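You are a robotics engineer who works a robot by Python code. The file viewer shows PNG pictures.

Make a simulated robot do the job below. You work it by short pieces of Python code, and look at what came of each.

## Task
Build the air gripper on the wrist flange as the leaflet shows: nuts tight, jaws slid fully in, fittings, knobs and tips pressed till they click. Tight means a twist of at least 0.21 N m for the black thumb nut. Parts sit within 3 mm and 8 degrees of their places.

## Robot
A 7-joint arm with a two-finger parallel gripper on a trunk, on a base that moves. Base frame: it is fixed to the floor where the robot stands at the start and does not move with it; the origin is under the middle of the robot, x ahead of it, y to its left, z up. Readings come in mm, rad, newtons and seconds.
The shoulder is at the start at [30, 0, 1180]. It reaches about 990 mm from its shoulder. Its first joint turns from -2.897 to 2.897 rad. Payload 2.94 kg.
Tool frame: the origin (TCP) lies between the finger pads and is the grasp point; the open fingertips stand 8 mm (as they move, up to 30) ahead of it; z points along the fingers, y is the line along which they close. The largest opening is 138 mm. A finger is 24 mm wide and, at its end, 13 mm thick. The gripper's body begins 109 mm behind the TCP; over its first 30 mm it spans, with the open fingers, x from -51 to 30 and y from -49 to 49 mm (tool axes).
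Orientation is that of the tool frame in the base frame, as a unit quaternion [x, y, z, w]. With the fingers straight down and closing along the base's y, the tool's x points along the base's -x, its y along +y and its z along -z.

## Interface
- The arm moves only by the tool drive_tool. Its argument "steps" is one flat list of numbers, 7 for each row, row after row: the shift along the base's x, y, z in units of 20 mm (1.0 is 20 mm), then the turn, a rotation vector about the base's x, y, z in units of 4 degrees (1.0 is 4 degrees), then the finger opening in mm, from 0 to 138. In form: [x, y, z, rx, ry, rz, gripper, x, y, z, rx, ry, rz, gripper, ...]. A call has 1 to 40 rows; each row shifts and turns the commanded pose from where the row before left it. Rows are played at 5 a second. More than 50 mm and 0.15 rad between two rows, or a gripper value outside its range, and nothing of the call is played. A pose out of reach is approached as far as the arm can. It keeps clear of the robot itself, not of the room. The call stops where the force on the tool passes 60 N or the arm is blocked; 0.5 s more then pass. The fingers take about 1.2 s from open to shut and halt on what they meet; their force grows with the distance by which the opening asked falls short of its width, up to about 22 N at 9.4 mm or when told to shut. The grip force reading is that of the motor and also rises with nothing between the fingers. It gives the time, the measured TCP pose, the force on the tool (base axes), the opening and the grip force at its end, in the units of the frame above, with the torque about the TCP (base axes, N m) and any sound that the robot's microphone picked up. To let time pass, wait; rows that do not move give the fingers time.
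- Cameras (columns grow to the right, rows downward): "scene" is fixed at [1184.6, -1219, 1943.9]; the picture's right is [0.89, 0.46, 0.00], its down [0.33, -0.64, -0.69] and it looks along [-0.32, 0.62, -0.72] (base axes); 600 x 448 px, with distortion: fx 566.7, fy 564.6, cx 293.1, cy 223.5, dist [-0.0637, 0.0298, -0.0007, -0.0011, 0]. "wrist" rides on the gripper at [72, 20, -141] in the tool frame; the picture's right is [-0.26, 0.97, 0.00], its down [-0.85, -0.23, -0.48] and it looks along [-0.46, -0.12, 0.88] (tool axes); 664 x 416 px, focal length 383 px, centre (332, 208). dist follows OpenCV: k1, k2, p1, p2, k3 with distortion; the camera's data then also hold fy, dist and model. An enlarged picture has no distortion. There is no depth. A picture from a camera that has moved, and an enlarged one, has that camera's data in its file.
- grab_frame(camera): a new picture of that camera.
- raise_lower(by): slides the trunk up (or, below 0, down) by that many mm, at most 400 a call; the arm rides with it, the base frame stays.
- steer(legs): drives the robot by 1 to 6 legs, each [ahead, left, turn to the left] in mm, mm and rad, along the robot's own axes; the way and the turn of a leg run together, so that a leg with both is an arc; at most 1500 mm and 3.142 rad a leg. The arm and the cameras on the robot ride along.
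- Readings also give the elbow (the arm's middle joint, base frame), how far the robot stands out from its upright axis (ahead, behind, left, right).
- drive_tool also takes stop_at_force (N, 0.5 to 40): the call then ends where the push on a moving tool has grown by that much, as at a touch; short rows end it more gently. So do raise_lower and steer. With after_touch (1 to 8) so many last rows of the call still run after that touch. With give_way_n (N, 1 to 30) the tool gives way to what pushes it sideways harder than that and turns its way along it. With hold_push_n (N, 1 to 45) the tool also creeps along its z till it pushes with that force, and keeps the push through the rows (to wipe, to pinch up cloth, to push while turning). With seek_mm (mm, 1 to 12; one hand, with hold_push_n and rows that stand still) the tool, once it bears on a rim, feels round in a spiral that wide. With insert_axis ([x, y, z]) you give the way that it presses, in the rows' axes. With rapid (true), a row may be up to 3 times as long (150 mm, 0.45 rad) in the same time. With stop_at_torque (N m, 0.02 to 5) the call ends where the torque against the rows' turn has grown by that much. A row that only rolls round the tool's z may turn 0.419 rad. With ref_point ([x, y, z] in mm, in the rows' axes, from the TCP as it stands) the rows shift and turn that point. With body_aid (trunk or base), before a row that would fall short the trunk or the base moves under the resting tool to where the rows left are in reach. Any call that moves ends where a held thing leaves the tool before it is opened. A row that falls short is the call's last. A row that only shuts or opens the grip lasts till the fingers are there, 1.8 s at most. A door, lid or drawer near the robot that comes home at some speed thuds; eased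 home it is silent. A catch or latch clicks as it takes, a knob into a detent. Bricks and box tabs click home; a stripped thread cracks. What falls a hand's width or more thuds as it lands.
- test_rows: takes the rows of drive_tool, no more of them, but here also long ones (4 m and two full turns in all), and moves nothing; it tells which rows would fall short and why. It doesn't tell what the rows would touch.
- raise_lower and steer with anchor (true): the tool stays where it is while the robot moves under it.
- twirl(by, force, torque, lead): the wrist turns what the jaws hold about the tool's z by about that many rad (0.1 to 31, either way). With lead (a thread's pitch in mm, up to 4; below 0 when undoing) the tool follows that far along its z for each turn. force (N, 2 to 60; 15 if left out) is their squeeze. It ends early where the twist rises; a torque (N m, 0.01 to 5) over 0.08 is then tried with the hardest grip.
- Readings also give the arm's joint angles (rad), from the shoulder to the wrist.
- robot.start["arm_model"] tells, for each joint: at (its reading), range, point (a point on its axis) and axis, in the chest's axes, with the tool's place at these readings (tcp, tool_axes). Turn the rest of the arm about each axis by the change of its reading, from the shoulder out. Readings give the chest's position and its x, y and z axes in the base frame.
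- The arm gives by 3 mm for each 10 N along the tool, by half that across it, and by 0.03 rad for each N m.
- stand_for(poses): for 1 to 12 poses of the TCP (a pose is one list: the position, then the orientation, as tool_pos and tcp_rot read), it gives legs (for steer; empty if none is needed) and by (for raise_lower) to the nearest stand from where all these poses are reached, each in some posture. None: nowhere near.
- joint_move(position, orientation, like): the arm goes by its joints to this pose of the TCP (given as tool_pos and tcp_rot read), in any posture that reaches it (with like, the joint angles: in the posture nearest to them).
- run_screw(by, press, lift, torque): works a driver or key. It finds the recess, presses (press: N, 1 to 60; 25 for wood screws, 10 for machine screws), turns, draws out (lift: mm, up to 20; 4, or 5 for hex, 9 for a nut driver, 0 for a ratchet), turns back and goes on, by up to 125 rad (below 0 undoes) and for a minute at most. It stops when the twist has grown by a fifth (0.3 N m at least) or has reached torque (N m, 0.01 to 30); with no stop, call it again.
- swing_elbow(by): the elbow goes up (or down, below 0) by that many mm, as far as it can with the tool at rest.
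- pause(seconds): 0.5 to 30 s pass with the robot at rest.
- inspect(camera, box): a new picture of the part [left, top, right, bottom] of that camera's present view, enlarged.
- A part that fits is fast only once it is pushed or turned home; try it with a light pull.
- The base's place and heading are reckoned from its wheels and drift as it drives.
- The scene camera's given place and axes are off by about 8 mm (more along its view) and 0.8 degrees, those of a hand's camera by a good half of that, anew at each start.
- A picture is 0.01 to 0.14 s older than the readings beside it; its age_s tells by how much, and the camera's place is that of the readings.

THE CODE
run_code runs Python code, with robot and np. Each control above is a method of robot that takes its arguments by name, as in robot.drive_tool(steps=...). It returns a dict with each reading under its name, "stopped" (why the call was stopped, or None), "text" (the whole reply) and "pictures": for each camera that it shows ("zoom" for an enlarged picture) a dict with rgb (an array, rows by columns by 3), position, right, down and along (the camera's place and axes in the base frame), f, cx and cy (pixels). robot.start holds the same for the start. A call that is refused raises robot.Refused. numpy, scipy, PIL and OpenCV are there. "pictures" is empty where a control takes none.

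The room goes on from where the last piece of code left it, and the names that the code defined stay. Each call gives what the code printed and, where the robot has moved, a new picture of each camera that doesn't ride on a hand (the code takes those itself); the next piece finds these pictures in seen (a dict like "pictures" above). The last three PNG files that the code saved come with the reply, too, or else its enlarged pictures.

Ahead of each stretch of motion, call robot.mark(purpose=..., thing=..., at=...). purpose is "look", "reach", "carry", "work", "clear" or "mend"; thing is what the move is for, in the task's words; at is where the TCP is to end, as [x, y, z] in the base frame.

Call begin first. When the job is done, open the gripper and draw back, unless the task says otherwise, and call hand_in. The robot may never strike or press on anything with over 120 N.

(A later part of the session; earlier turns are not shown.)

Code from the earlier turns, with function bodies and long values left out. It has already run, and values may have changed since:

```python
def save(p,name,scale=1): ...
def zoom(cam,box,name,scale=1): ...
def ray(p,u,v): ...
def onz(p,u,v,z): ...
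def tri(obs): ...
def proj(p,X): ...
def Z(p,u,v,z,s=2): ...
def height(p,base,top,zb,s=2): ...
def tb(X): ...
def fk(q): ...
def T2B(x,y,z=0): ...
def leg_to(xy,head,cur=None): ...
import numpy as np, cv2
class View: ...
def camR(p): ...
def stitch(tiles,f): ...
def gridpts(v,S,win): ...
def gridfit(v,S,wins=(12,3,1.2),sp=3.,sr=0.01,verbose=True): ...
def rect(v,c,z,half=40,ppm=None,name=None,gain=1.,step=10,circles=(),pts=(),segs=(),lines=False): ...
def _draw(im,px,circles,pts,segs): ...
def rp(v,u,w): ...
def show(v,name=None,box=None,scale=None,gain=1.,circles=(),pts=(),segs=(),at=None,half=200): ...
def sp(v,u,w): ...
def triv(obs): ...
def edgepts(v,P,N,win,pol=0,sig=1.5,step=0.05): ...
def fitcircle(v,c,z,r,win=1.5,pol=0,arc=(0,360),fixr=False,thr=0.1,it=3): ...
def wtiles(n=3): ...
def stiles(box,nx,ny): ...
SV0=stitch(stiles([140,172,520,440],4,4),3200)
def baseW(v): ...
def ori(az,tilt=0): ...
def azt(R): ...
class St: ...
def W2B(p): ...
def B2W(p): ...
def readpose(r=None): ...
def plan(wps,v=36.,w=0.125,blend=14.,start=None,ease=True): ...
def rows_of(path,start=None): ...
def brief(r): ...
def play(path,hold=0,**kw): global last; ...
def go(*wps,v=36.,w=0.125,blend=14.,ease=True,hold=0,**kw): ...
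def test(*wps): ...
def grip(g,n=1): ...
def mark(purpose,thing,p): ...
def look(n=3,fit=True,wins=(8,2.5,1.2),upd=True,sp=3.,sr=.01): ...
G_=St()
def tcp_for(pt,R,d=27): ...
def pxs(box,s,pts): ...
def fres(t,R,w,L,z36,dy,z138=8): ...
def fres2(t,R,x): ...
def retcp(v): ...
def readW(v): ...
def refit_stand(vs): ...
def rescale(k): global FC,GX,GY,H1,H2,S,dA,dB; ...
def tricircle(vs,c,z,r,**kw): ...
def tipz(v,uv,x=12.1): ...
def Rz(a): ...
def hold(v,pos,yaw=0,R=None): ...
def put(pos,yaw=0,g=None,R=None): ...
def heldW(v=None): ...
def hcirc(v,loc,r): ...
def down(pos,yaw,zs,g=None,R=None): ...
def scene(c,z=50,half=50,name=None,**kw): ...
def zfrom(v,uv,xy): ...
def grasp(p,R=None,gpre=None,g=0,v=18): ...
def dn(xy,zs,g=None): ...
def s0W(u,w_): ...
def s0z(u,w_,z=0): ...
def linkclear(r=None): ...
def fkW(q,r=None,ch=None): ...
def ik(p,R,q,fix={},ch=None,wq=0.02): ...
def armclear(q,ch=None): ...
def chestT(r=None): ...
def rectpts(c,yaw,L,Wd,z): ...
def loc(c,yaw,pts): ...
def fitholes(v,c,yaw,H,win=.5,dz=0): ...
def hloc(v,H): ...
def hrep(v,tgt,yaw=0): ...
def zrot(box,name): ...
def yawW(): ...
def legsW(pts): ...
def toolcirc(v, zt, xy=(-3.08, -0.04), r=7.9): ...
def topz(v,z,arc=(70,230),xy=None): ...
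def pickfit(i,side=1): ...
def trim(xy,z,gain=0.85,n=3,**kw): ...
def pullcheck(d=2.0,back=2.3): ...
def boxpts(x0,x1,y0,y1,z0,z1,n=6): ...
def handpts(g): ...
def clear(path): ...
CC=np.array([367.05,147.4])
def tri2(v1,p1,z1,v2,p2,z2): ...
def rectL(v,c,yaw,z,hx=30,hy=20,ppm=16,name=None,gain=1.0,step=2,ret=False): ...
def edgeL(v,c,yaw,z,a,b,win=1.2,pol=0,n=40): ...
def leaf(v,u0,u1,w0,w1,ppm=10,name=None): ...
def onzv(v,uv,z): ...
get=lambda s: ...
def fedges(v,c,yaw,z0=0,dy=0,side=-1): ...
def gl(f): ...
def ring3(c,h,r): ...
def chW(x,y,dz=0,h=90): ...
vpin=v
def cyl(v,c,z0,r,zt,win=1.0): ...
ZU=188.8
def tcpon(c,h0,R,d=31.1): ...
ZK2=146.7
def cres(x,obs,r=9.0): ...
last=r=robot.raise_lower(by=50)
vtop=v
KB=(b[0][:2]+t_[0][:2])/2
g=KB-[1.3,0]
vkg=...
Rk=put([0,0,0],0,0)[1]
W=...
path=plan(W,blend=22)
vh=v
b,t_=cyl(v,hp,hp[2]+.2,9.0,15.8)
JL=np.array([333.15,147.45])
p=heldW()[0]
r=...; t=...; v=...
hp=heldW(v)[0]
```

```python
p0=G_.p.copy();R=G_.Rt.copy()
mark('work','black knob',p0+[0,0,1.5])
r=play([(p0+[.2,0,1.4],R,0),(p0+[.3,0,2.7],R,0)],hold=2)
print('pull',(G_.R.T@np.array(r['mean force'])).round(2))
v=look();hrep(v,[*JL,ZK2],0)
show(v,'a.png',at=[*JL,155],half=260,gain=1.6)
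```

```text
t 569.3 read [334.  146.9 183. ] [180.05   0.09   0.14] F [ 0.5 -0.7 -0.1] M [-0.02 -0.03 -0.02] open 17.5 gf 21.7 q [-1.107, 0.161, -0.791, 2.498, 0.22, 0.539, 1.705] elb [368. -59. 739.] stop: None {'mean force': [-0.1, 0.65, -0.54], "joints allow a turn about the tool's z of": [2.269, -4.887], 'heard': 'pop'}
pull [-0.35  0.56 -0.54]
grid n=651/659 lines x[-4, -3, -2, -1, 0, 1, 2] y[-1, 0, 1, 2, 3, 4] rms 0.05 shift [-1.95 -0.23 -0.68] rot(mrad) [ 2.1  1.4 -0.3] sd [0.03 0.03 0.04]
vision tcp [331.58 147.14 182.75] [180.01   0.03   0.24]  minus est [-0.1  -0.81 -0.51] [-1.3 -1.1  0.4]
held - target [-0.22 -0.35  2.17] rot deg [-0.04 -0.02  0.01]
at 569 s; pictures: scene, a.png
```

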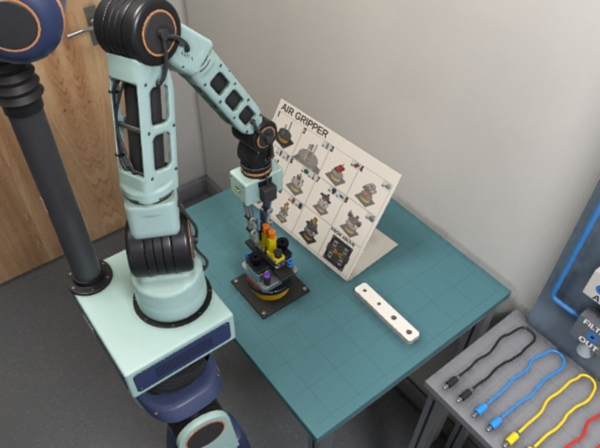

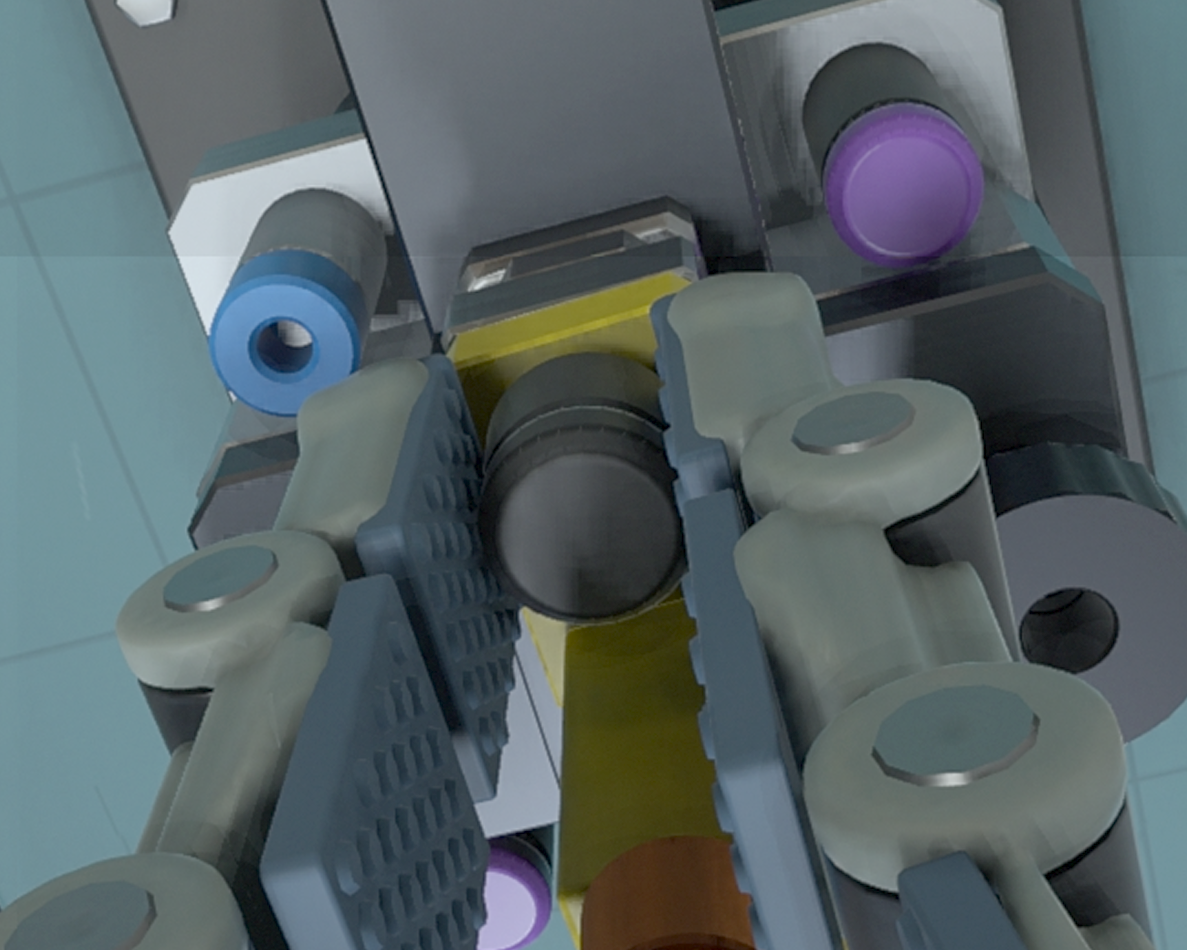

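```python
p=heldW()[0]
mark('mend','black knob',put([*JL,158],0,0)[0])
r=play(dn(p[:2],[151.5,155,158]),hold=1)
v=look();hrep(v,[*JL,158],0)
e=edgeL(v,JL,0,114.3,(-9.8,-8),(-9.8,8),win=1.2);print(e)
JL=np.array([JL[0]+e[0][0]+9.7,147.45]);print(JL)
p=heldW()[0];cyl(v,p,p[2]+.2,9.0,15.8)
if np.linalg.norm(p[:2]-JL)<1.0:
    t=p[:2]+(JL+[.3,0]-p[:2])*.6
    mark('work','black knob',put([*JL,ZK2],0,0)[0])
    r=play(dn(t,[157,156,155,153.7,152,150.3,149,147.8,146.8,145.8,144.8,143.8,142.8,142]),hold=2,stop_at_force=19)
    v=look();hrep(v,[*JL,ZK2],0)
show(v,'a.png',at=[*JL,155],half=260,gain=1.6,circles=[(*JL,ZK2+.5,9.0),(*JL,ZK2+16,9.0)])
scene(JL,155,35,'b.png',gain=1.4,circles=[(*JL,ZK2+.5,9.0),(*JL,ZK2+16,9.0)])
```

```text
t 570.2 read [334.7 146.5 192.5] [179.94   0.09   0.14] F [0.5 0.4 0.4] M [ 0.05 -0.01  0.01] open 17.5 gf 21.5 q [-1.131, 0.12, -0.812, 2.491, 0.159, 0.572, 1.763] elb [381. -69. 743.] stop: None {"joints allow a turn about the tool's z of": [2.269, -4.887]}
grid n=651/655 lines x[-4, -3, -2, -1, 0, 1, 2] y[-1, 0, 1, 2, 3, 4] rms 0.05 shift [-0.78 -0.04 -0.45] rot(mrad) [1.3 1.1 1. ] sd [0.03 0.04 0.04]
vision tcp [332.02 147.06 193.1 ] [179.97  -0.01   0.31]  minus est [ 0.44 -0.07  1.22] [ 1.1  0.8 -0.6]
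held - target [ 0.2  -0.39  1.22] rot deg [ 0.03  0.03 -0.03]
(array([-9.86,  0.  ]), 0.26, 40)
[332.99 147.45]
bottom (array([333.31, 147.2 , 159.72,   9.  ]), (28, 37)) top (array([333.45, 146.76, 175.22,   9.  ]), (23, 37))
t 573.6 read [334.5 148.  180.7] [179.94  -0.07   0.34] F [-1.7 -1.1 15.3] M [-0.05 -0.   -0.04] open 17.5 gf 22.3 q [-1.089, 0.171, -0.778, 2.498, 0.241, 0.529, 1.682] elb [365. -59. 737.] stop: None {'mean force': [-2.04, -0.89, 16.45], "joints allow a turn about the tool's z of": [2.269, -4.887], 'heard': 'snap'}
grid n=643/647 lines x[-4, -3, -2, -1, 0, 1, 2] y[-1, 0, 1, 2, 3, 4] rms 0.05 shift [-1.03 -0.06 -1.59] rot(mrad) [ 1.9 -0.1 -1.2] sd [0.03 0.03 0.04]
vision tcp [331.73 147.58 180.27] [179.94  -0.14   0.4 ]  minus est [-0.27  0.28  4.38] [ 1.6  2.3 -0.7]
held - target [-0.02  0.18 -0.32] rot deg [ 0.12  0.16 -0.06]
at 574 s; pictures: scene, a.png, b.png
```

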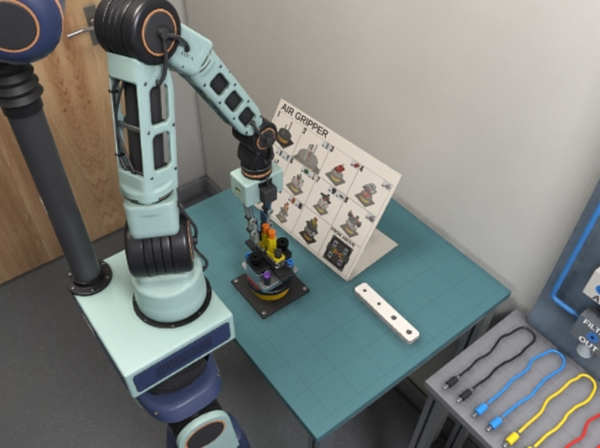

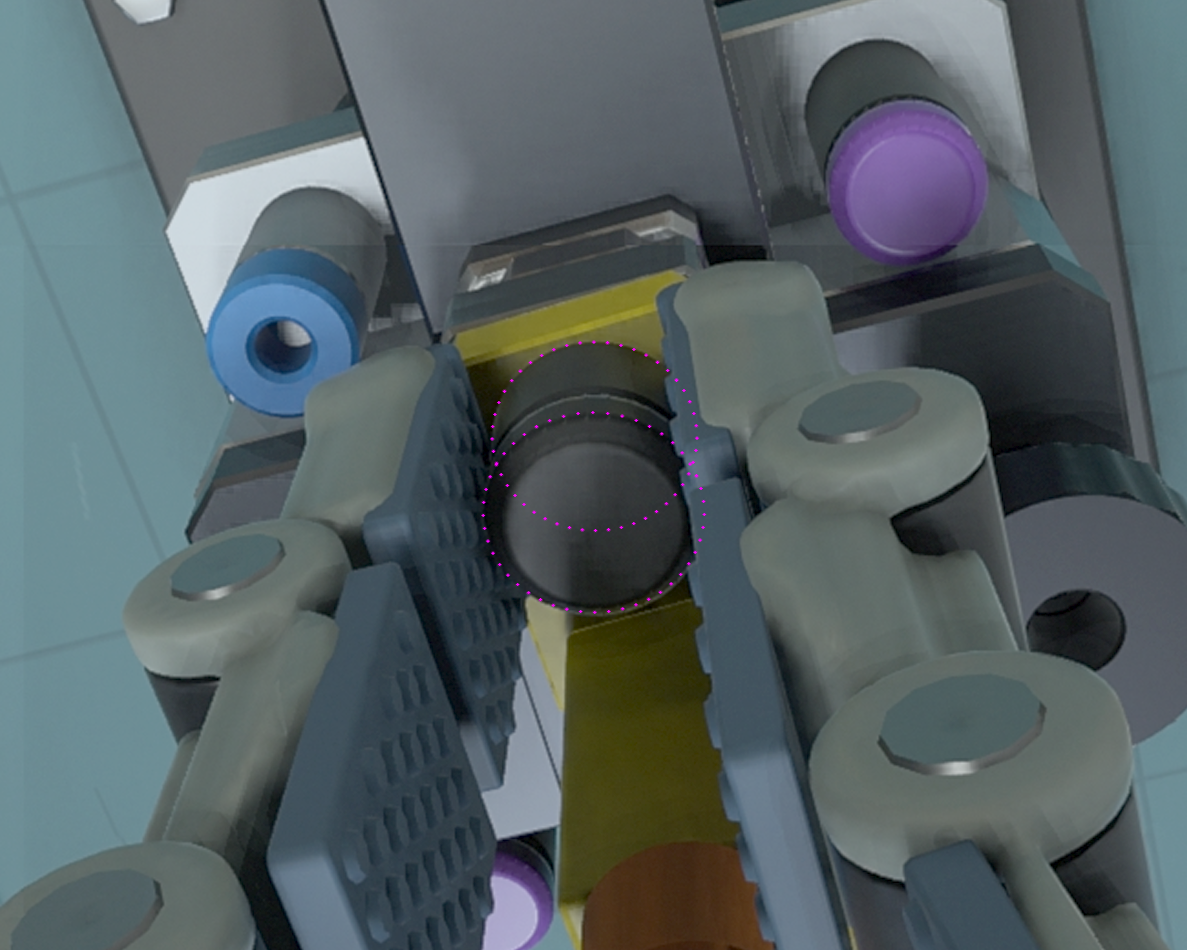

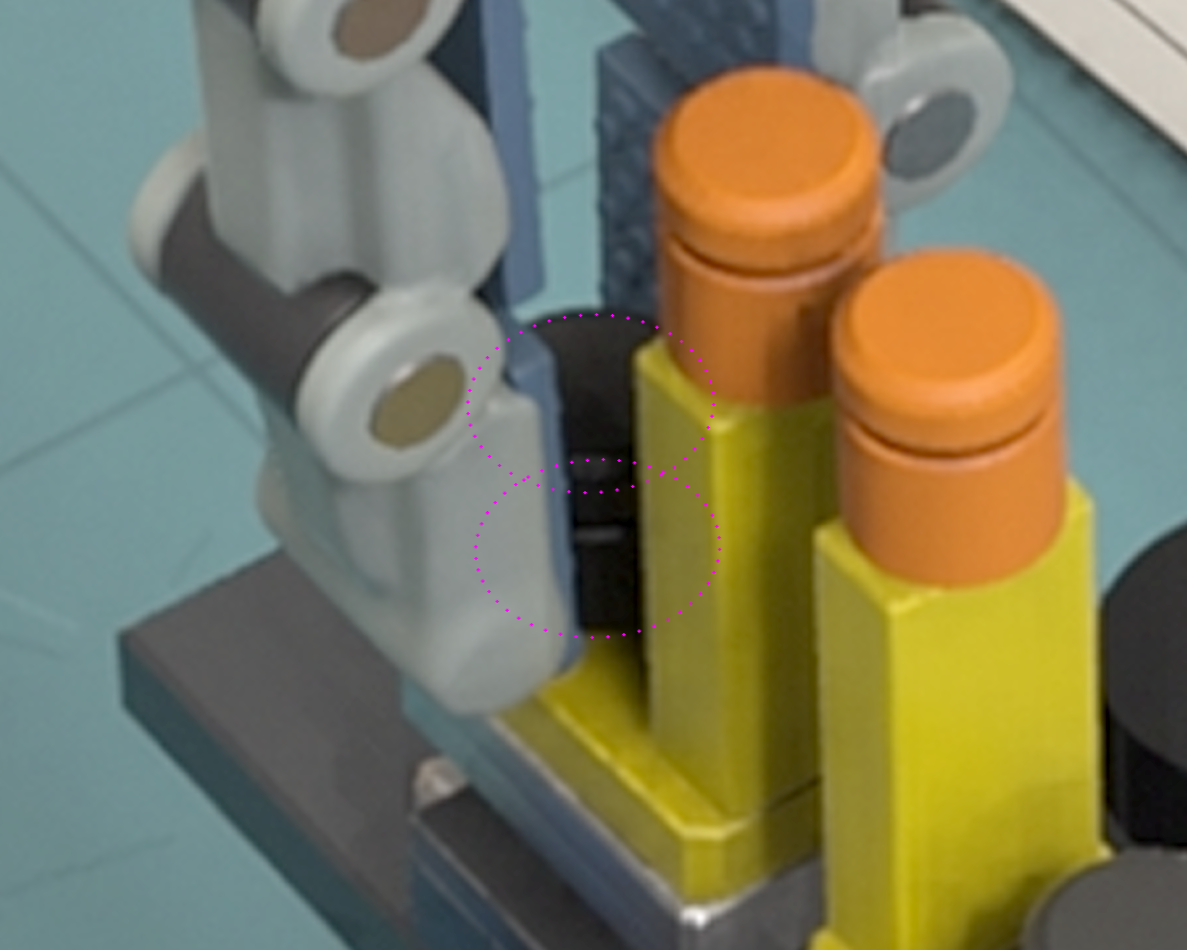

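```python
p0=G_.p.copy();R=G_.Rt.copy();pseat=p0.copy()
mark('work','black knob',p0+[0,0,1])
r=play([(p0+[0,0,z],R,0) for z in (2.2,3.9,4.8,5.5)],hold=2)
f=(G_.R.T@np.array(r['mean force']))[2];print('pull',round(f,2),r.get('heard'))
up=5.5
if f>-2.0 and not r.get('heard'):
    up=6.1
    r=play([(p0+[0,0,up],R,0)],hold=2);f=(G_.R.T@np.array(r['mean force']))[2];print('pull',round(f,2),r.get('heard'))
v=look();hrep(v,[*JL,ZK2],0)
show(v,'a.png',at=[*JL,155],half=260,gain=1.6)
```

```text
t 574.9 read [334.5 148.  180.8] [180.05  -0.14   0.09] F [ 0.1 -0.2 -0.4] M [ 0.03  0.01 -0.01] open 17.5 gf 22.0 q [-1.093, 0.169, -0.78, 2.499, 0.236, 0.531, 1.688] elb [365. -60. 738.] stop: None {'mean force': [-0.73, -0.03, -0.55], "joints allow a turn about the tool's z of": [2.269, -4.887]}
pull -0.55 None
t 575.6 read [332.8 147.3 180.7] [180.05  -0.02   0.11] F [ 0.1  0.1 -1.4] M [0.   0.02 0.03] open 17.5 gf 22.2 q [-1.094, 0.166, -0.782, 2.498, 0.23, 0.534, 1.693] elb [365. -60. 738.] stop: None {'mean force': [-0.14, 0.65, -1.71], "joints allow a turn about the tool's z of": [2.269, -4.887]}
pull -1.71 None
grid n=642/647 lines x[-4, -3, -2, -1, 0, 1, 2] y[-1, 0, 1, 2, 3, 4] rms 0.05 shift [-0.32 -0.37  0.12] rot(mrad) [ 3.   0.1 -1.3] sd [0.03 0.04 0.04]
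vision tcp [331.71 147.58 180.95] [179.99  -0.03   0.28]  minus est [-0.01  0.01 -5.42] [-2.  -1.9  0.9]
held - target [0.03 0.12 0.36] rot deg [ 0.    0.05 -0.01]
at 576 s; pictures: scene, a.png
```

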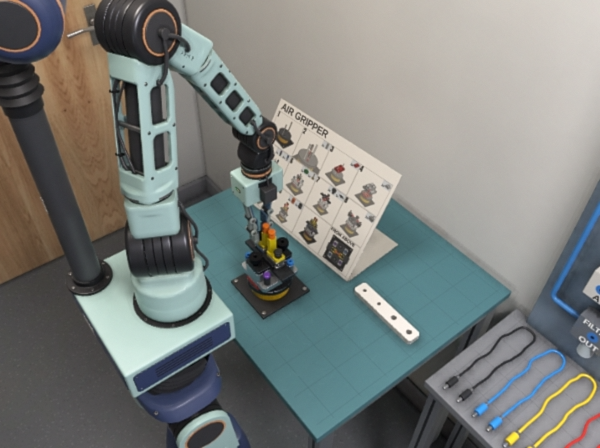

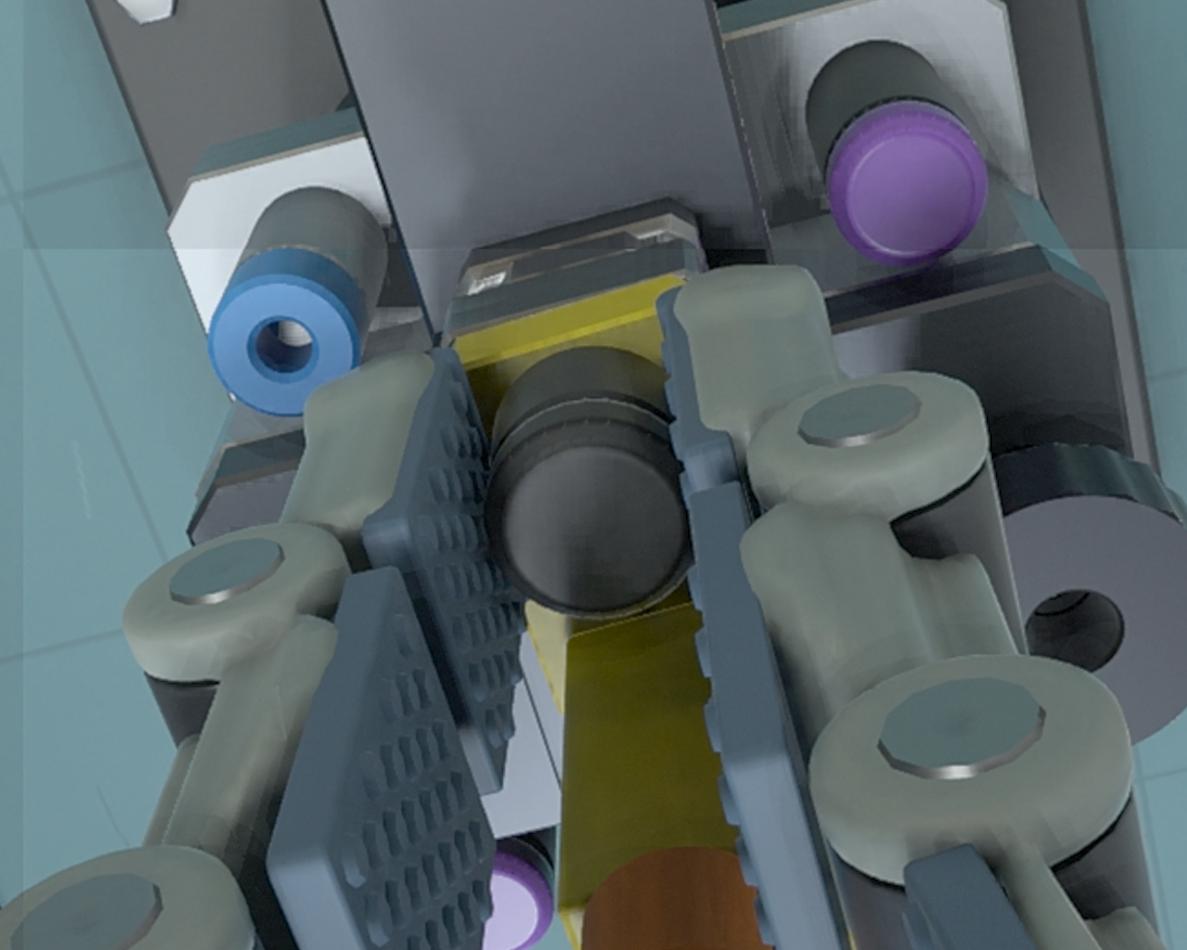

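```python
p0=G_.p.copy();R=G_.Rt.copy()
r=play([(p0+[0,0,.35],R,0),(p0+[0,0,.7],R,0)],hold=3);f=(G_.R.T@np.array(r['mean force']))[2];print('pull',round(f,2),r.get('heard'))
v=look();hrep(v,[*JL,ZK2],0)
scene(JL,160,40,'b.png',gain=1.4)
```

```text
t 576.7 read [332.8 147.3 180.7] [180.05  -0.02   0.11] F [ 1.  -0.2 -2.3] M [-0.03  0.03 -0.06] open 17.5 gf 22.0 q [-1.094, 0.168, -0.782, 2.498, 0.23, 0.534, 1.693] elb [365. -60. 738.] stop: None {'mean force': [-0.05, 0.16, -1.97], "joints allow a turn about the tool's z of": [2.269, -4.887]}
pull -1.97 None
grid n=641/648 lines x[-4, -3, -2, -1, 0, 1, 2] y[-1, 0, 1, 2, 3, 4] rms 0.05 shift [-0.26 -0.3   0.1 ] rot(mrad) [ 3.   0.1 -1.2] sd [0.03 0.03 0.04]
vision tcp [331.71 147.6  180.94] [179.99  -0.02   0.28]  minus est [-0.01  0.02 -0.71] [-0.1 -0.2  0. ]
held - target [0.03 0.13 0.35] rot deg [-0.    0.04 -0.01]
at 577 s; pictures: scene, b.png
```

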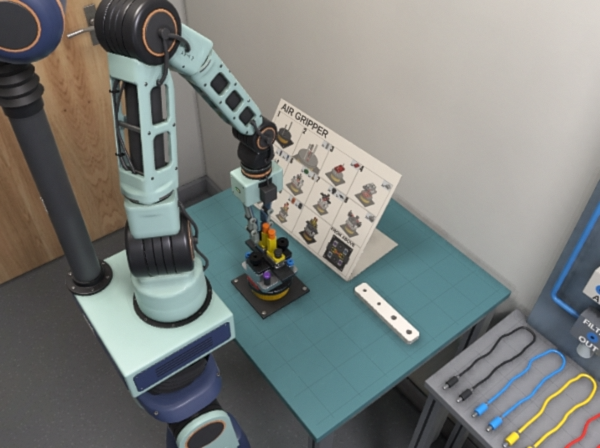

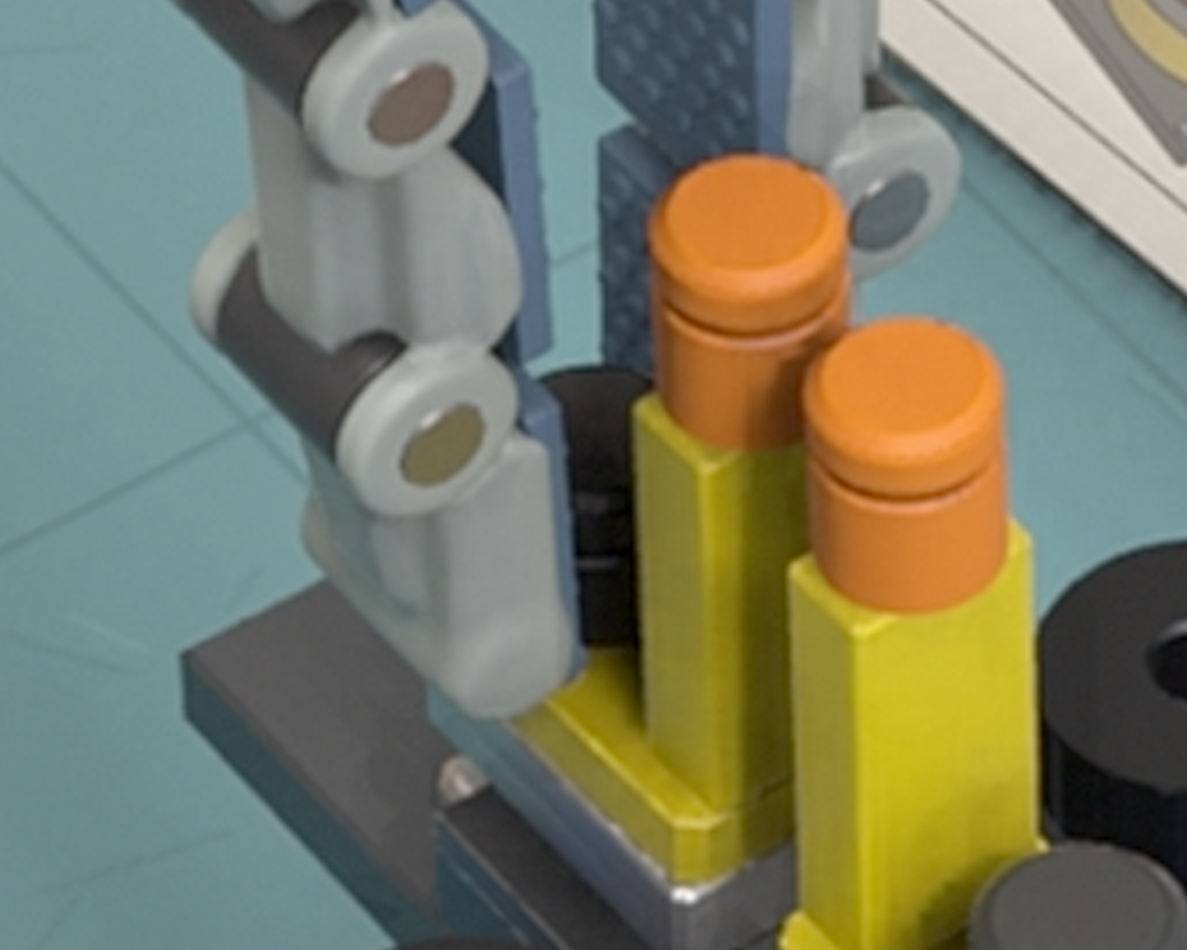

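```python
p0=G_.p.copy();R=G_.Rt.copy()
r=play([(p0+[0,0,.6],R,0)],hold=3);f=(G_.R.T@np.array(r['mean force']))[2];print('pull',round(f,2),r.get('heard'))
v=look();hrep(v,[*JL,ZK2],0)
scene(JL,160,40,'b.png',gain=1.4)
```

```text
t 577.6 read [333.1 147.2 180.8] [180.05  -0.05   0.22] F [-1.2  1.5 -3.6] M [ 0.07  0.13 -0.04] open 17.5 gf 22.3 q [-1.094, 0.162, -0.782, 2.501, 0.23, 0.531, 1.691] elb [369. -61. 737.] stop: None {'mean force': [-1.43, 1.46, -3.8], "joints allow a turn about the tool's z of": [2.269, -4.887]}
pull -3.8 None
grid n=639/645 lines x[-4, -3, -2, -1, 0, 1, 2] y[-1, 0, 1, 2, 3, 4] rms 0.05 shift [-2.06  0.24 -0.99] rot(mrad) [ 0.9  0.9 -0.3] sd [0.03 0.03 0.04]
vision tcp [331.95 147.47 181.05] [179.99  -0.16   0.38]  minus est [ 0.24 -0.13 -0.49] [1.7 2.4 0.1]
held - target [0.19 0.05 0.46] rot deg [ 0.1   0.18 -0.01]
at 578 s; pictures: scene, b.png
```

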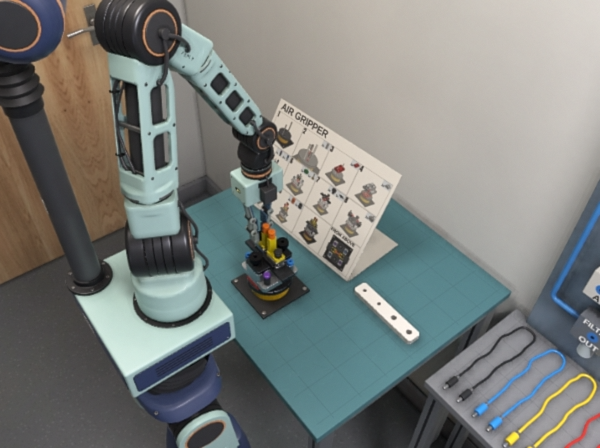

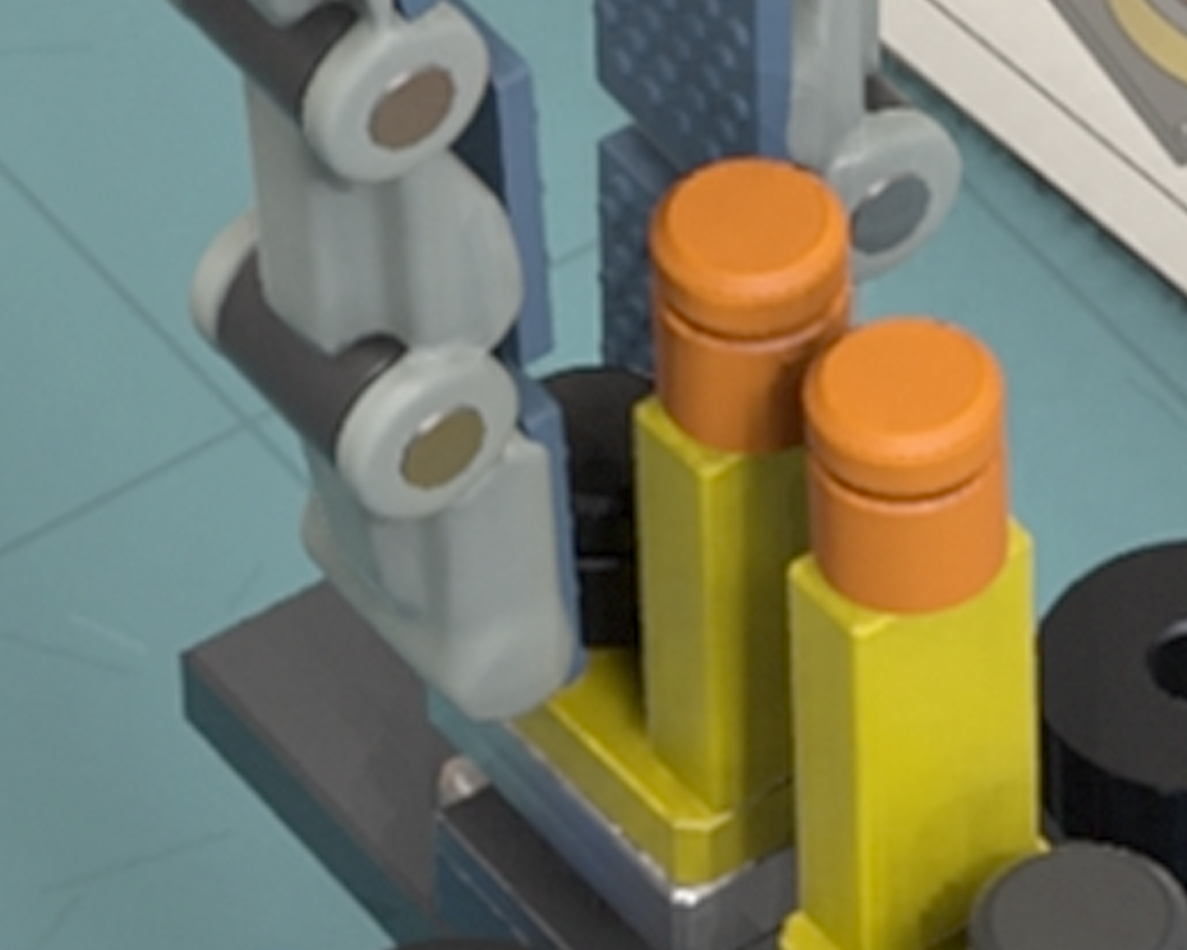

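```python
p0=G_.p.copy();R=G_.Rt.copy()
mark('clear','black knob',p0+[0,0,20])
r=play([(p0-[0,0,2.2],R,0),(p0-[0,0,2.2],R,28)])
v=look();vrel=v
vsj=scene(CC,195,35)
TL=tricircle([vsj,vtop],[356.8,148.3],208.6,6.4,win=.6)
TR=tricircle([vsj,vtop],[378.2,148.3],208.6,6.4,win=.6)
o=fitcircle(vsj,TL,ZU+18.7,8.0,win=.8,arc=(90,180),fixr=True);print(o)
print(edgeL(vrel,[356.5,148],0,ZU-1,(-5,-7),(-5,7),win=1.5))
show(vsj,'b.png',at=[*CC,195],half=35*vsj.f/np.linalg.norm(np.array([*CC,195])-SV0.t),circles=[(*TL,6.4),(*TR,6.4)])
show(vrel,'a.png',at=[345,148,175],half=330,gain=1.6)
```

```text
t 578.5 read [334.6 148.6 180. ] [179.94   0.25  -0.07] F [ 0.2  1.  -0.7] M [ 0.02 -0.01  0.  ] open 28.1 gf 0.1 q [-1.094, 0.173, -0.78, 2.496, 0.232, 0.536, 1.695] elb [364. -57. 738.] stop: None {"joints allow a turn about the tool's z of": [2.269, -4.887]}
grid n=633/636 lines x[-4, -3, -2, -1, 0, 1, 2] y[-1, 0, 1, 2, 3, 4] rms 0.05 shift [-1.02  0.06 -0.14] rot(mrad) [1.3 1.7 1.2] sd [0.03 0.04 0.04]
vision tcp [332.13 147.14 180.09] [179.97   0.23   0.07]  minus est [ 0.19 -0.33  1.24] [-5.3 -6.7 -0.4]
[356.14 148.71 208.53] [0.07, 0.07] [(np.float64(6.65), 90), (np.float64(6.56), 57)]
[377.89 148.35 208.53] [0.26, 0.26] [(np.float64(6.51), 91), (np.float64(6.28), 118)]
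(array([356.43097069, 148.48218233, 207.5       ,   8.        ]), 25, 30)
(array([-5.69,  0.  ]), 0.78, 3)
at 579 s; pictures: scene, b.png, a.png
```

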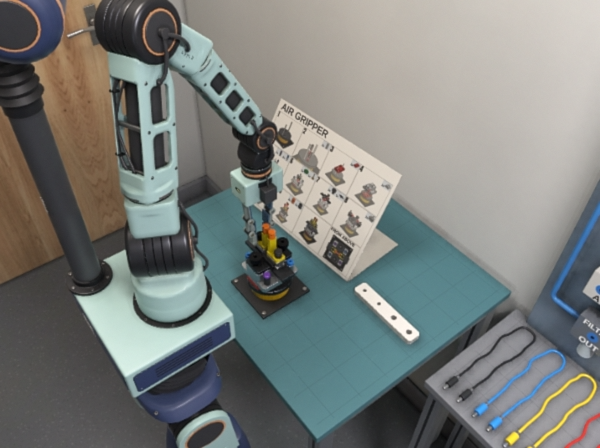

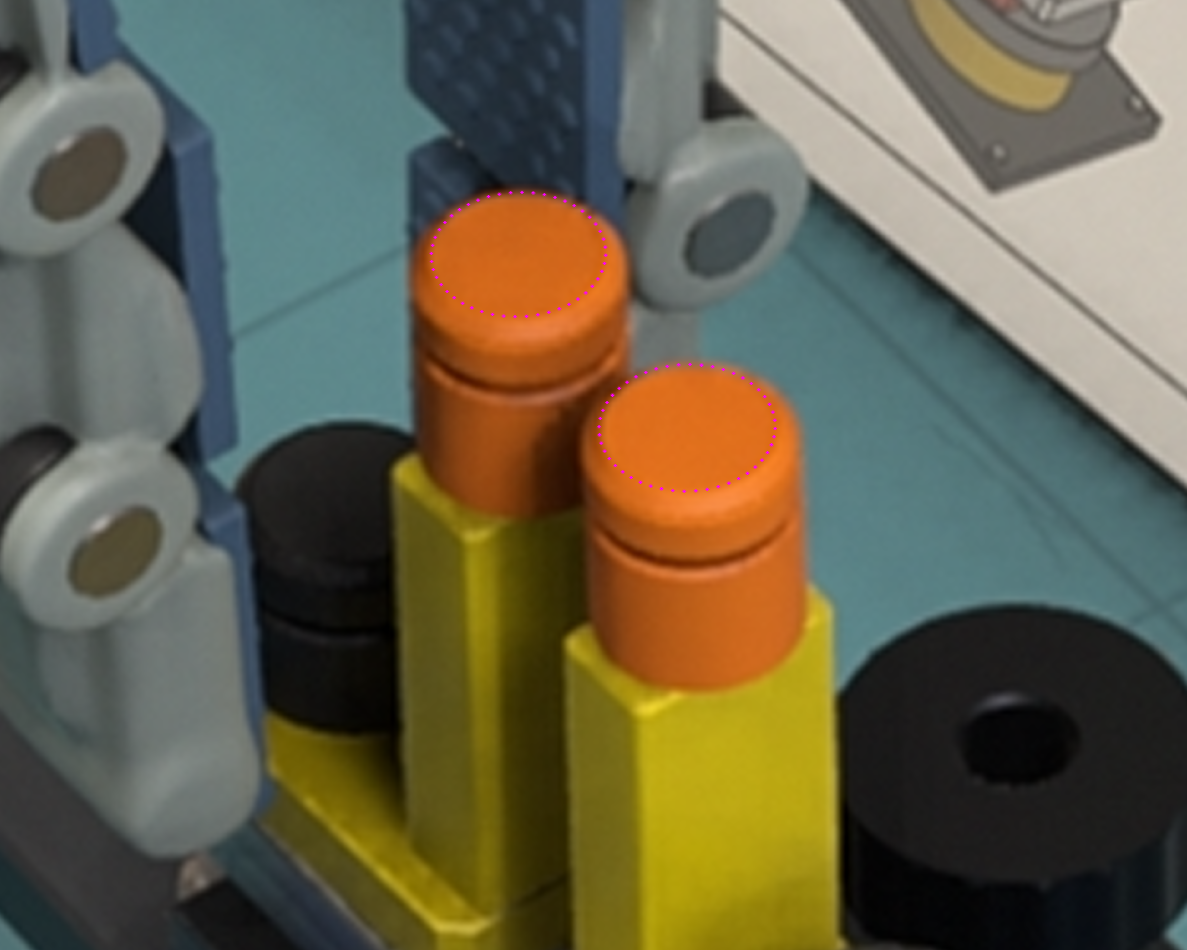

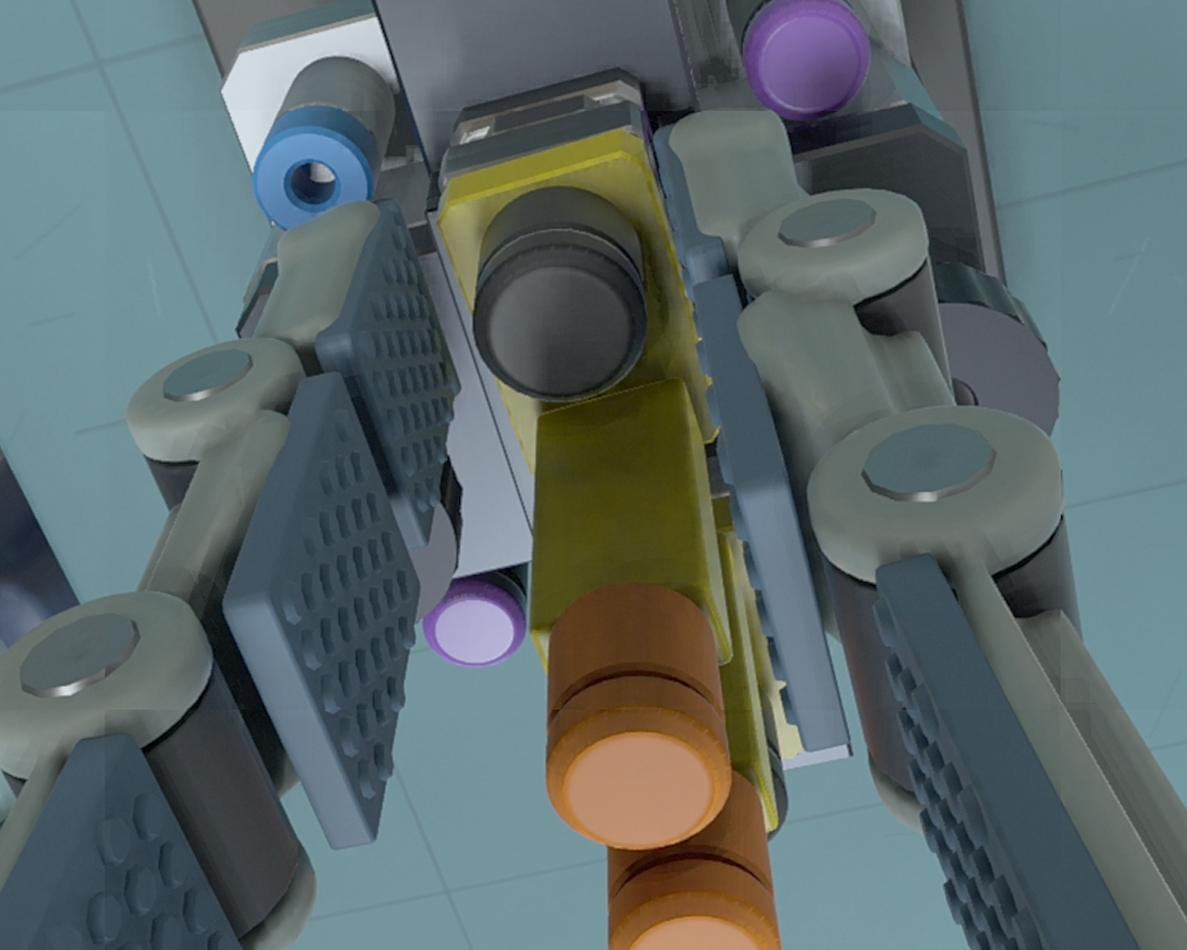

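```python
import inspect as _i
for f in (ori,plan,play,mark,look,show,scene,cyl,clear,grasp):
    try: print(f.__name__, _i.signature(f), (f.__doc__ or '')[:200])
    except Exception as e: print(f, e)
v=look()
print(G_.p, type(v))
from PIL import Image
try:
    show(v,'w0.png')
except Exception as e:
    print('ERR',e)
```

```text
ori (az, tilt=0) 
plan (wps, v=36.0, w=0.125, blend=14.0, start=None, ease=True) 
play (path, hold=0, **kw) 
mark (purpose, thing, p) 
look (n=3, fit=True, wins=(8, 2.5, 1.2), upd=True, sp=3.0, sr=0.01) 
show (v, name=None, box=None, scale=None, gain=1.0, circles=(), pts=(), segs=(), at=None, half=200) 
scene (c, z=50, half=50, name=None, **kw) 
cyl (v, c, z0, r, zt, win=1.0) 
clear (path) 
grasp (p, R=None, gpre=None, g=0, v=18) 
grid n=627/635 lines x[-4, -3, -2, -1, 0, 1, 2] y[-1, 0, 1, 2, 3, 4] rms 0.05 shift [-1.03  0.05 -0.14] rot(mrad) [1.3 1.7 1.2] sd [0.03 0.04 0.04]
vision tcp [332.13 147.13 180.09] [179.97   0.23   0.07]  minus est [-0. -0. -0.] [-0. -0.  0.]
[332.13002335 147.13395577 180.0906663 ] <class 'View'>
at 579 s; pictures: w0.png
```

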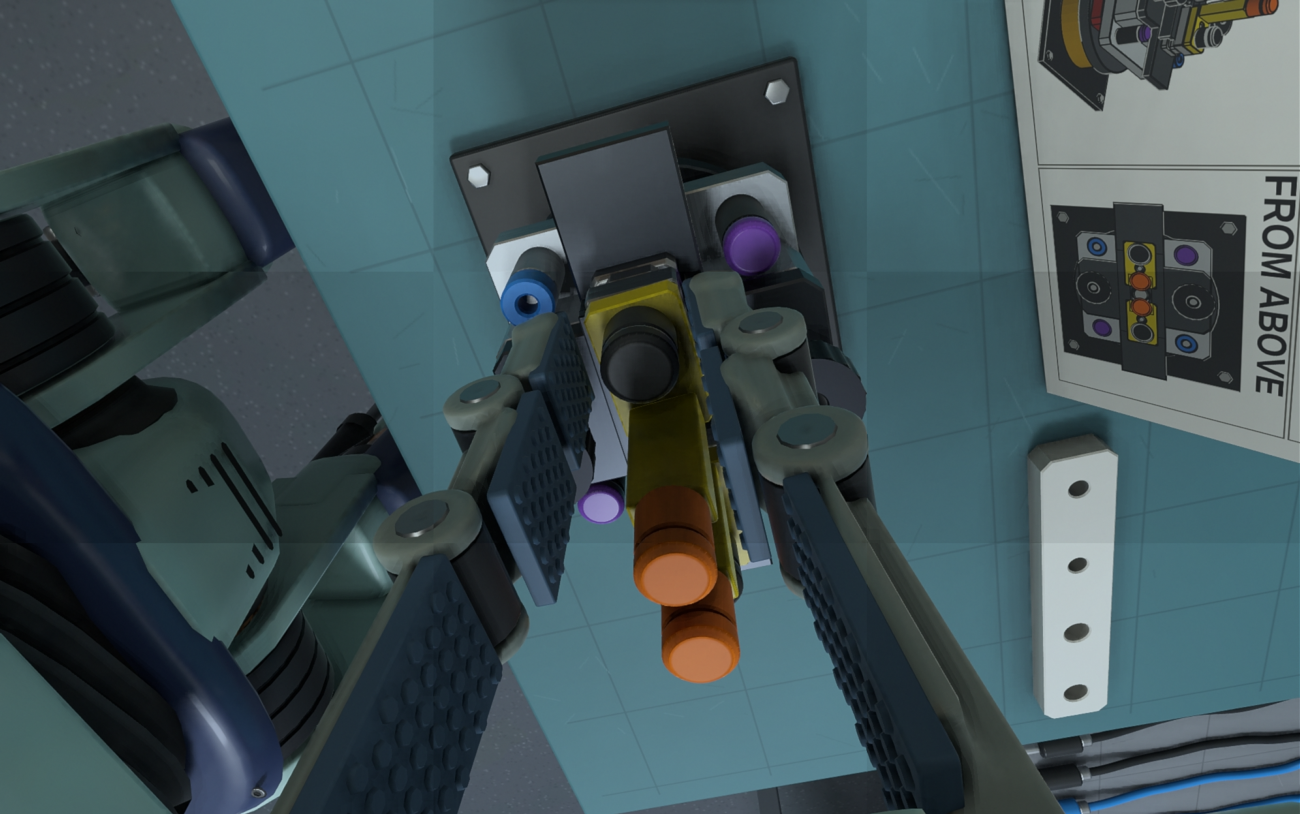

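```python
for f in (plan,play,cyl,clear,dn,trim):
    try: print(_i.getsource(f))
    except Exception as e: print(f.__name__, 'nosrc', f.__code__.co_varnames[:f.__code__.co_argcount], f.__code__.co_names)
print(TL)
for c in ((356.3,148.6),(377.9,148.35)):
    try: print(cyl(v,c,189.8,8,18.7))
    except Exception as e: print('ERR',e)
print({k:last[k] for k in last if k not in ('pictures','text')})
```

```text
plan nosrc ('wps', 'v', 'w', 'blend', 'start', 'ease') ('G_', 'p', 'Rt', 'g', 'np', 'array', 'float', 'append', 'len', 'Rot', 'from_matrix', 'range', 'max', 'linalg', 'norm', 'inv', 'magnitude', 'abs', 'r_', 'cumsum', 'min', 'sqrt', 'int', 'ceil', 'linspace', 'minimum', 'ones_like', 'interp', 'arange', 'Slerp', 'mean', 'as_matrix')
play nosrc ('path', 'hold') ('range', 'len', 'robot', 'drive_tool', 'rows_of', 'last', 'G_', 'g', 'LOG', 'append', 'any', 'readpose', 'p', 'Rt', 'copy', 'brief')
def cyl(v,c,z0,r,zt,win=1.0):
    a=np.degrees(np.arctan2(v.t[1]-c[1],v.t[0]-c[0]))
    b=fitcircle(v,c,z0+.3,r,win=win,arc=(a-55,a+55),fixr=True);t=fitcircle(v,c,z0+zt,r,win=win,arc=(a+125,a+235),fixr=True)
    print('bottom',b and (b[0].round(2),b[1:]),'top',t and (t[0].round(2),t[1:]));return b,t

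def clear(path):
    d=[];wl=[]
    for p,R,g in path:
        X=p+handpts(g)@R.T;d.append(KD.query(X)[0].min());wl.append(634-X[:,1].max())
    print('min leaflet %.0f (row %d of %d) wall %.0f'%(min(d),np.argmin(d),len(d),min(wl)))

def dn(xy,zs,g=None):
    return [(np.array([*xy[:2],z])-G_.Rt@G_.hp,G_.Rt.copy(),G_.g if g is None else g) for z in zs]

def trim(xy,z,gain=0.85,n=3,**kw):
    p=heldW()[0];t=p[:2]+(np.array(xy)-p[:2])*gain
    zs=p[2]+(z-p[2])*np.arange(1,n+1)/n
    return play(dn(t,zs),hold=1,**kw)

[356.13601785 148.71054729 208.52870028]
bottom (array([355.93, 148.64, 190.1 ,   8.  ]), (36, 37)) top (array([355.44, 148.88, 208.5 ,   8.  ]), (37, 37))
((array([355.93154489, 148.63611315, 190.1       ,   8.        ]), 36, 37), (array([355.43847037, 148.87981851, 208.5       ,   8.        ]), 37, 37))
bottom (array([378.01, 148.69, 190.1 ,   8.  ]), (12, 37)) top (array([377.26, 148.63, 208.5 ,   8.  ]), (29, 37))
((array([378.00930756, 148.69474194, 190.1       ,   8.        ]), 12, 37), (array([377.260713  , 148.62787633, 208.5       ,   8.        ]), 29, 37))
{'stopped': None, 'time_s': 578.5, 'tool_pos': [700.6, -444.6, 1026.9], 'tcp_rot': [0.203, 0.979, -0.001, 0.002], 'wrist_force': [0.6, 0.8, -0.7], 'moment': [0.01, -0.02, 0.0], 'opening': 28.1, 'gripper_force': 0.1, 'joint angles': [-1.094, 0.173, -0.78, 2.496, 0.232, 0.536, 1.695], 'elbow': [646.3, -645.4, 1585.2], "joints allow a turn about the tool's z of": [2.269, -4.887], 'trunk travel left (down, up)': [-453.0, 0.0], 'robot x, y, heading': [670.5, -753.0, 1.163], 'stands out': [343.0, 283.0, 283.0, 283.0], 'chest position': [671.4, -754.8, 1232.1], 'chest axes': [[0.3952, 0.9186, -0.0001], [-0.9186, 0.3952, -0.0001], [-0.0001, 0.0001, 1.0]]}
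at 579 s; pictures: none, as the robot has not moved
```

```python
R180=ori(180)
tgt=np.array([355.3,148.7,224.0])
mark('reach','left orange tip',tgt)
path=plan([(np.array([333.5,148.6,200.0]),R180,28),(np.array([345,148.7,220.0]),R180,28),(tgt,R180,26)],v=14,blend=8)
print(len(path)); print([np.round(p[0],1) for p in path])
r=play(path,hold=1)
v=look()
show(v,'w1.png')
print(cyl(v,(355.8,148.7),189.8,8,18.7))
```

```text
7
[array([332.3, 147.3, 182.3]), array([332.7, 147.8, 189. ]), array([334.5, 148.5, 199.9]), array([340.4, 148.7, 212.1]), array([347.5, 148.7, 220.1]), array([353.2, 148.7, 223.2]), array([355.3, 148.7, 224. ])]
t 580.2 read [357.2 150.2 224.4] [180.19  -0.45  -0.09] F [-0.4  0.6  1.1] M [-0.02 -0.02  0.06] open 25.8 gf 0.0 q [-1.115, -0.024, -0.85, 2.475, -0.017, 0.681, 1.85] elb [430. -88. 741.] stop: None {"joints allow a turn about the tool's z of": [1.047, -4.887]}
grid n=670/674 lines x[-4, -3, -2, -1, 0, 1, 2] y[-1, 0, 2, 3, 4] rms 0.05 shift [-1.56  1.13 -0.75] rot(mrad) [1.8 1.1 1. ] sd [0.04 0.05 0.05]
vision tcp [355.59 148.89 224.58] [180.04  -0.4    0.13]  minus est [0.29 0.19 0.58] [2.3 7.  0.7]
bottom (array([356.27, 148.58, 190.1 ,   8.  ]), (34, 37)) top (array([356.02, 148.76, 208.5 ,   8.  ]), (36, 37))
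((array([356.26907992, 148.58097211, 190.1       ,   8.        ]), 34, 37), (array([356.0170255 , 148.75879484, 208.5       ,   8.        ]), 36, 37))
at 580 s; pictures: scene, w1.png
```

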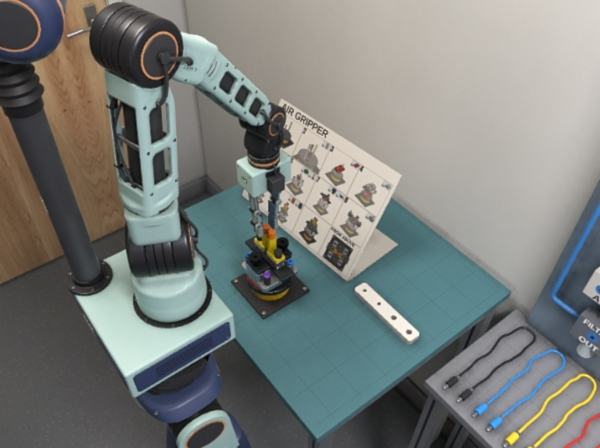

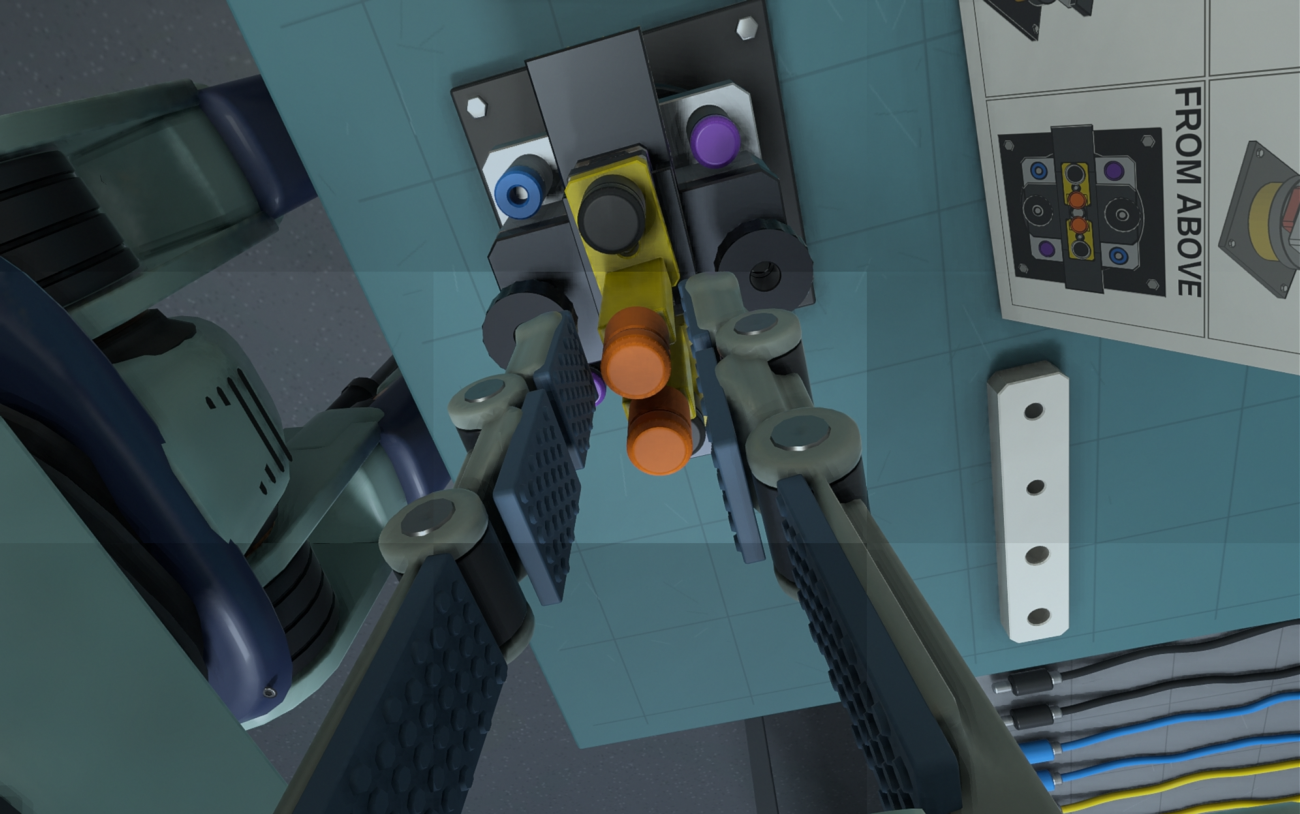

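```python
mark('work','left orange tip (light pull check)',G_.p+np.array([0,0,1.5]))
def Fz(r): return (G_.R.T@np.array(r.get('mean force',r['wrist_force']))).round(2)
r=robot.drive_tool(steps=[0,0,0,0,0,0,18, 0,0,0,0,0,0,10, 0,0,0,0,0,0,10, 0,0,0,0,0,0,10,0,0,0,0,0,0,10])
G_.g=10
print(r['text'][:900])
print(Fz(r), r.get('heard'))
v=look(); show(v,'w2.png',at=(356,148.6,200),half=120)
```

```text
time_s: 581.8
tool_pos: [722.1, -452.3, 1071.3]
tcp_rot: [0.201, 0.98, 0.0, -0.004]
wrist_force: [0.2, 0.6, 0.3]
mean force: [0.1, -0.23, 0.1]
moment: [0.0, 0.01, 0.05]
opening: 15.4
gripper_force: 11.8
joint angles: [-1.115, -0.023, -0.85, 2.475, -0.017, 0.681, 1.85]
elbow: [694.0, -699.7, 1588.1]
joints allow a turn about the tool's z of: [1.047, -4.887]
trunk travel left (down, up): [-453.0, 0.0]
robot x, y, heading: [670.5, -753.0, 1.163]
stands out: [346.0, 283.0, 283.0, 283.0]
chest position: [671.5, -754.8, 1232.0]
chest axes: [[0.3952, 0.9186, 0.0], [-0.9186, 0.3952, 0.0], [0.0, 0.0, 1.0]]
[ 0.18 -0.17  0.1 ] None
grid n=652/658 lines x[-4, -3, -2, -1, 0, 1, 2] y[-1, 0, 1, 2, 3, 4] rms 0.05 shift [-1.47  1.23 -0.79] rot(mrad) [1.7 0.9 1. ] sd [0.04 0.04 0.05]
vision tcp [355.81 148.77 224.46] [180.03  -0.38   0.12]  minus est [ 0.22 -0.12 -0.11] [-0.2 -0.4 -0.2]
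at 582 s; pictures: scene, w2.png
```

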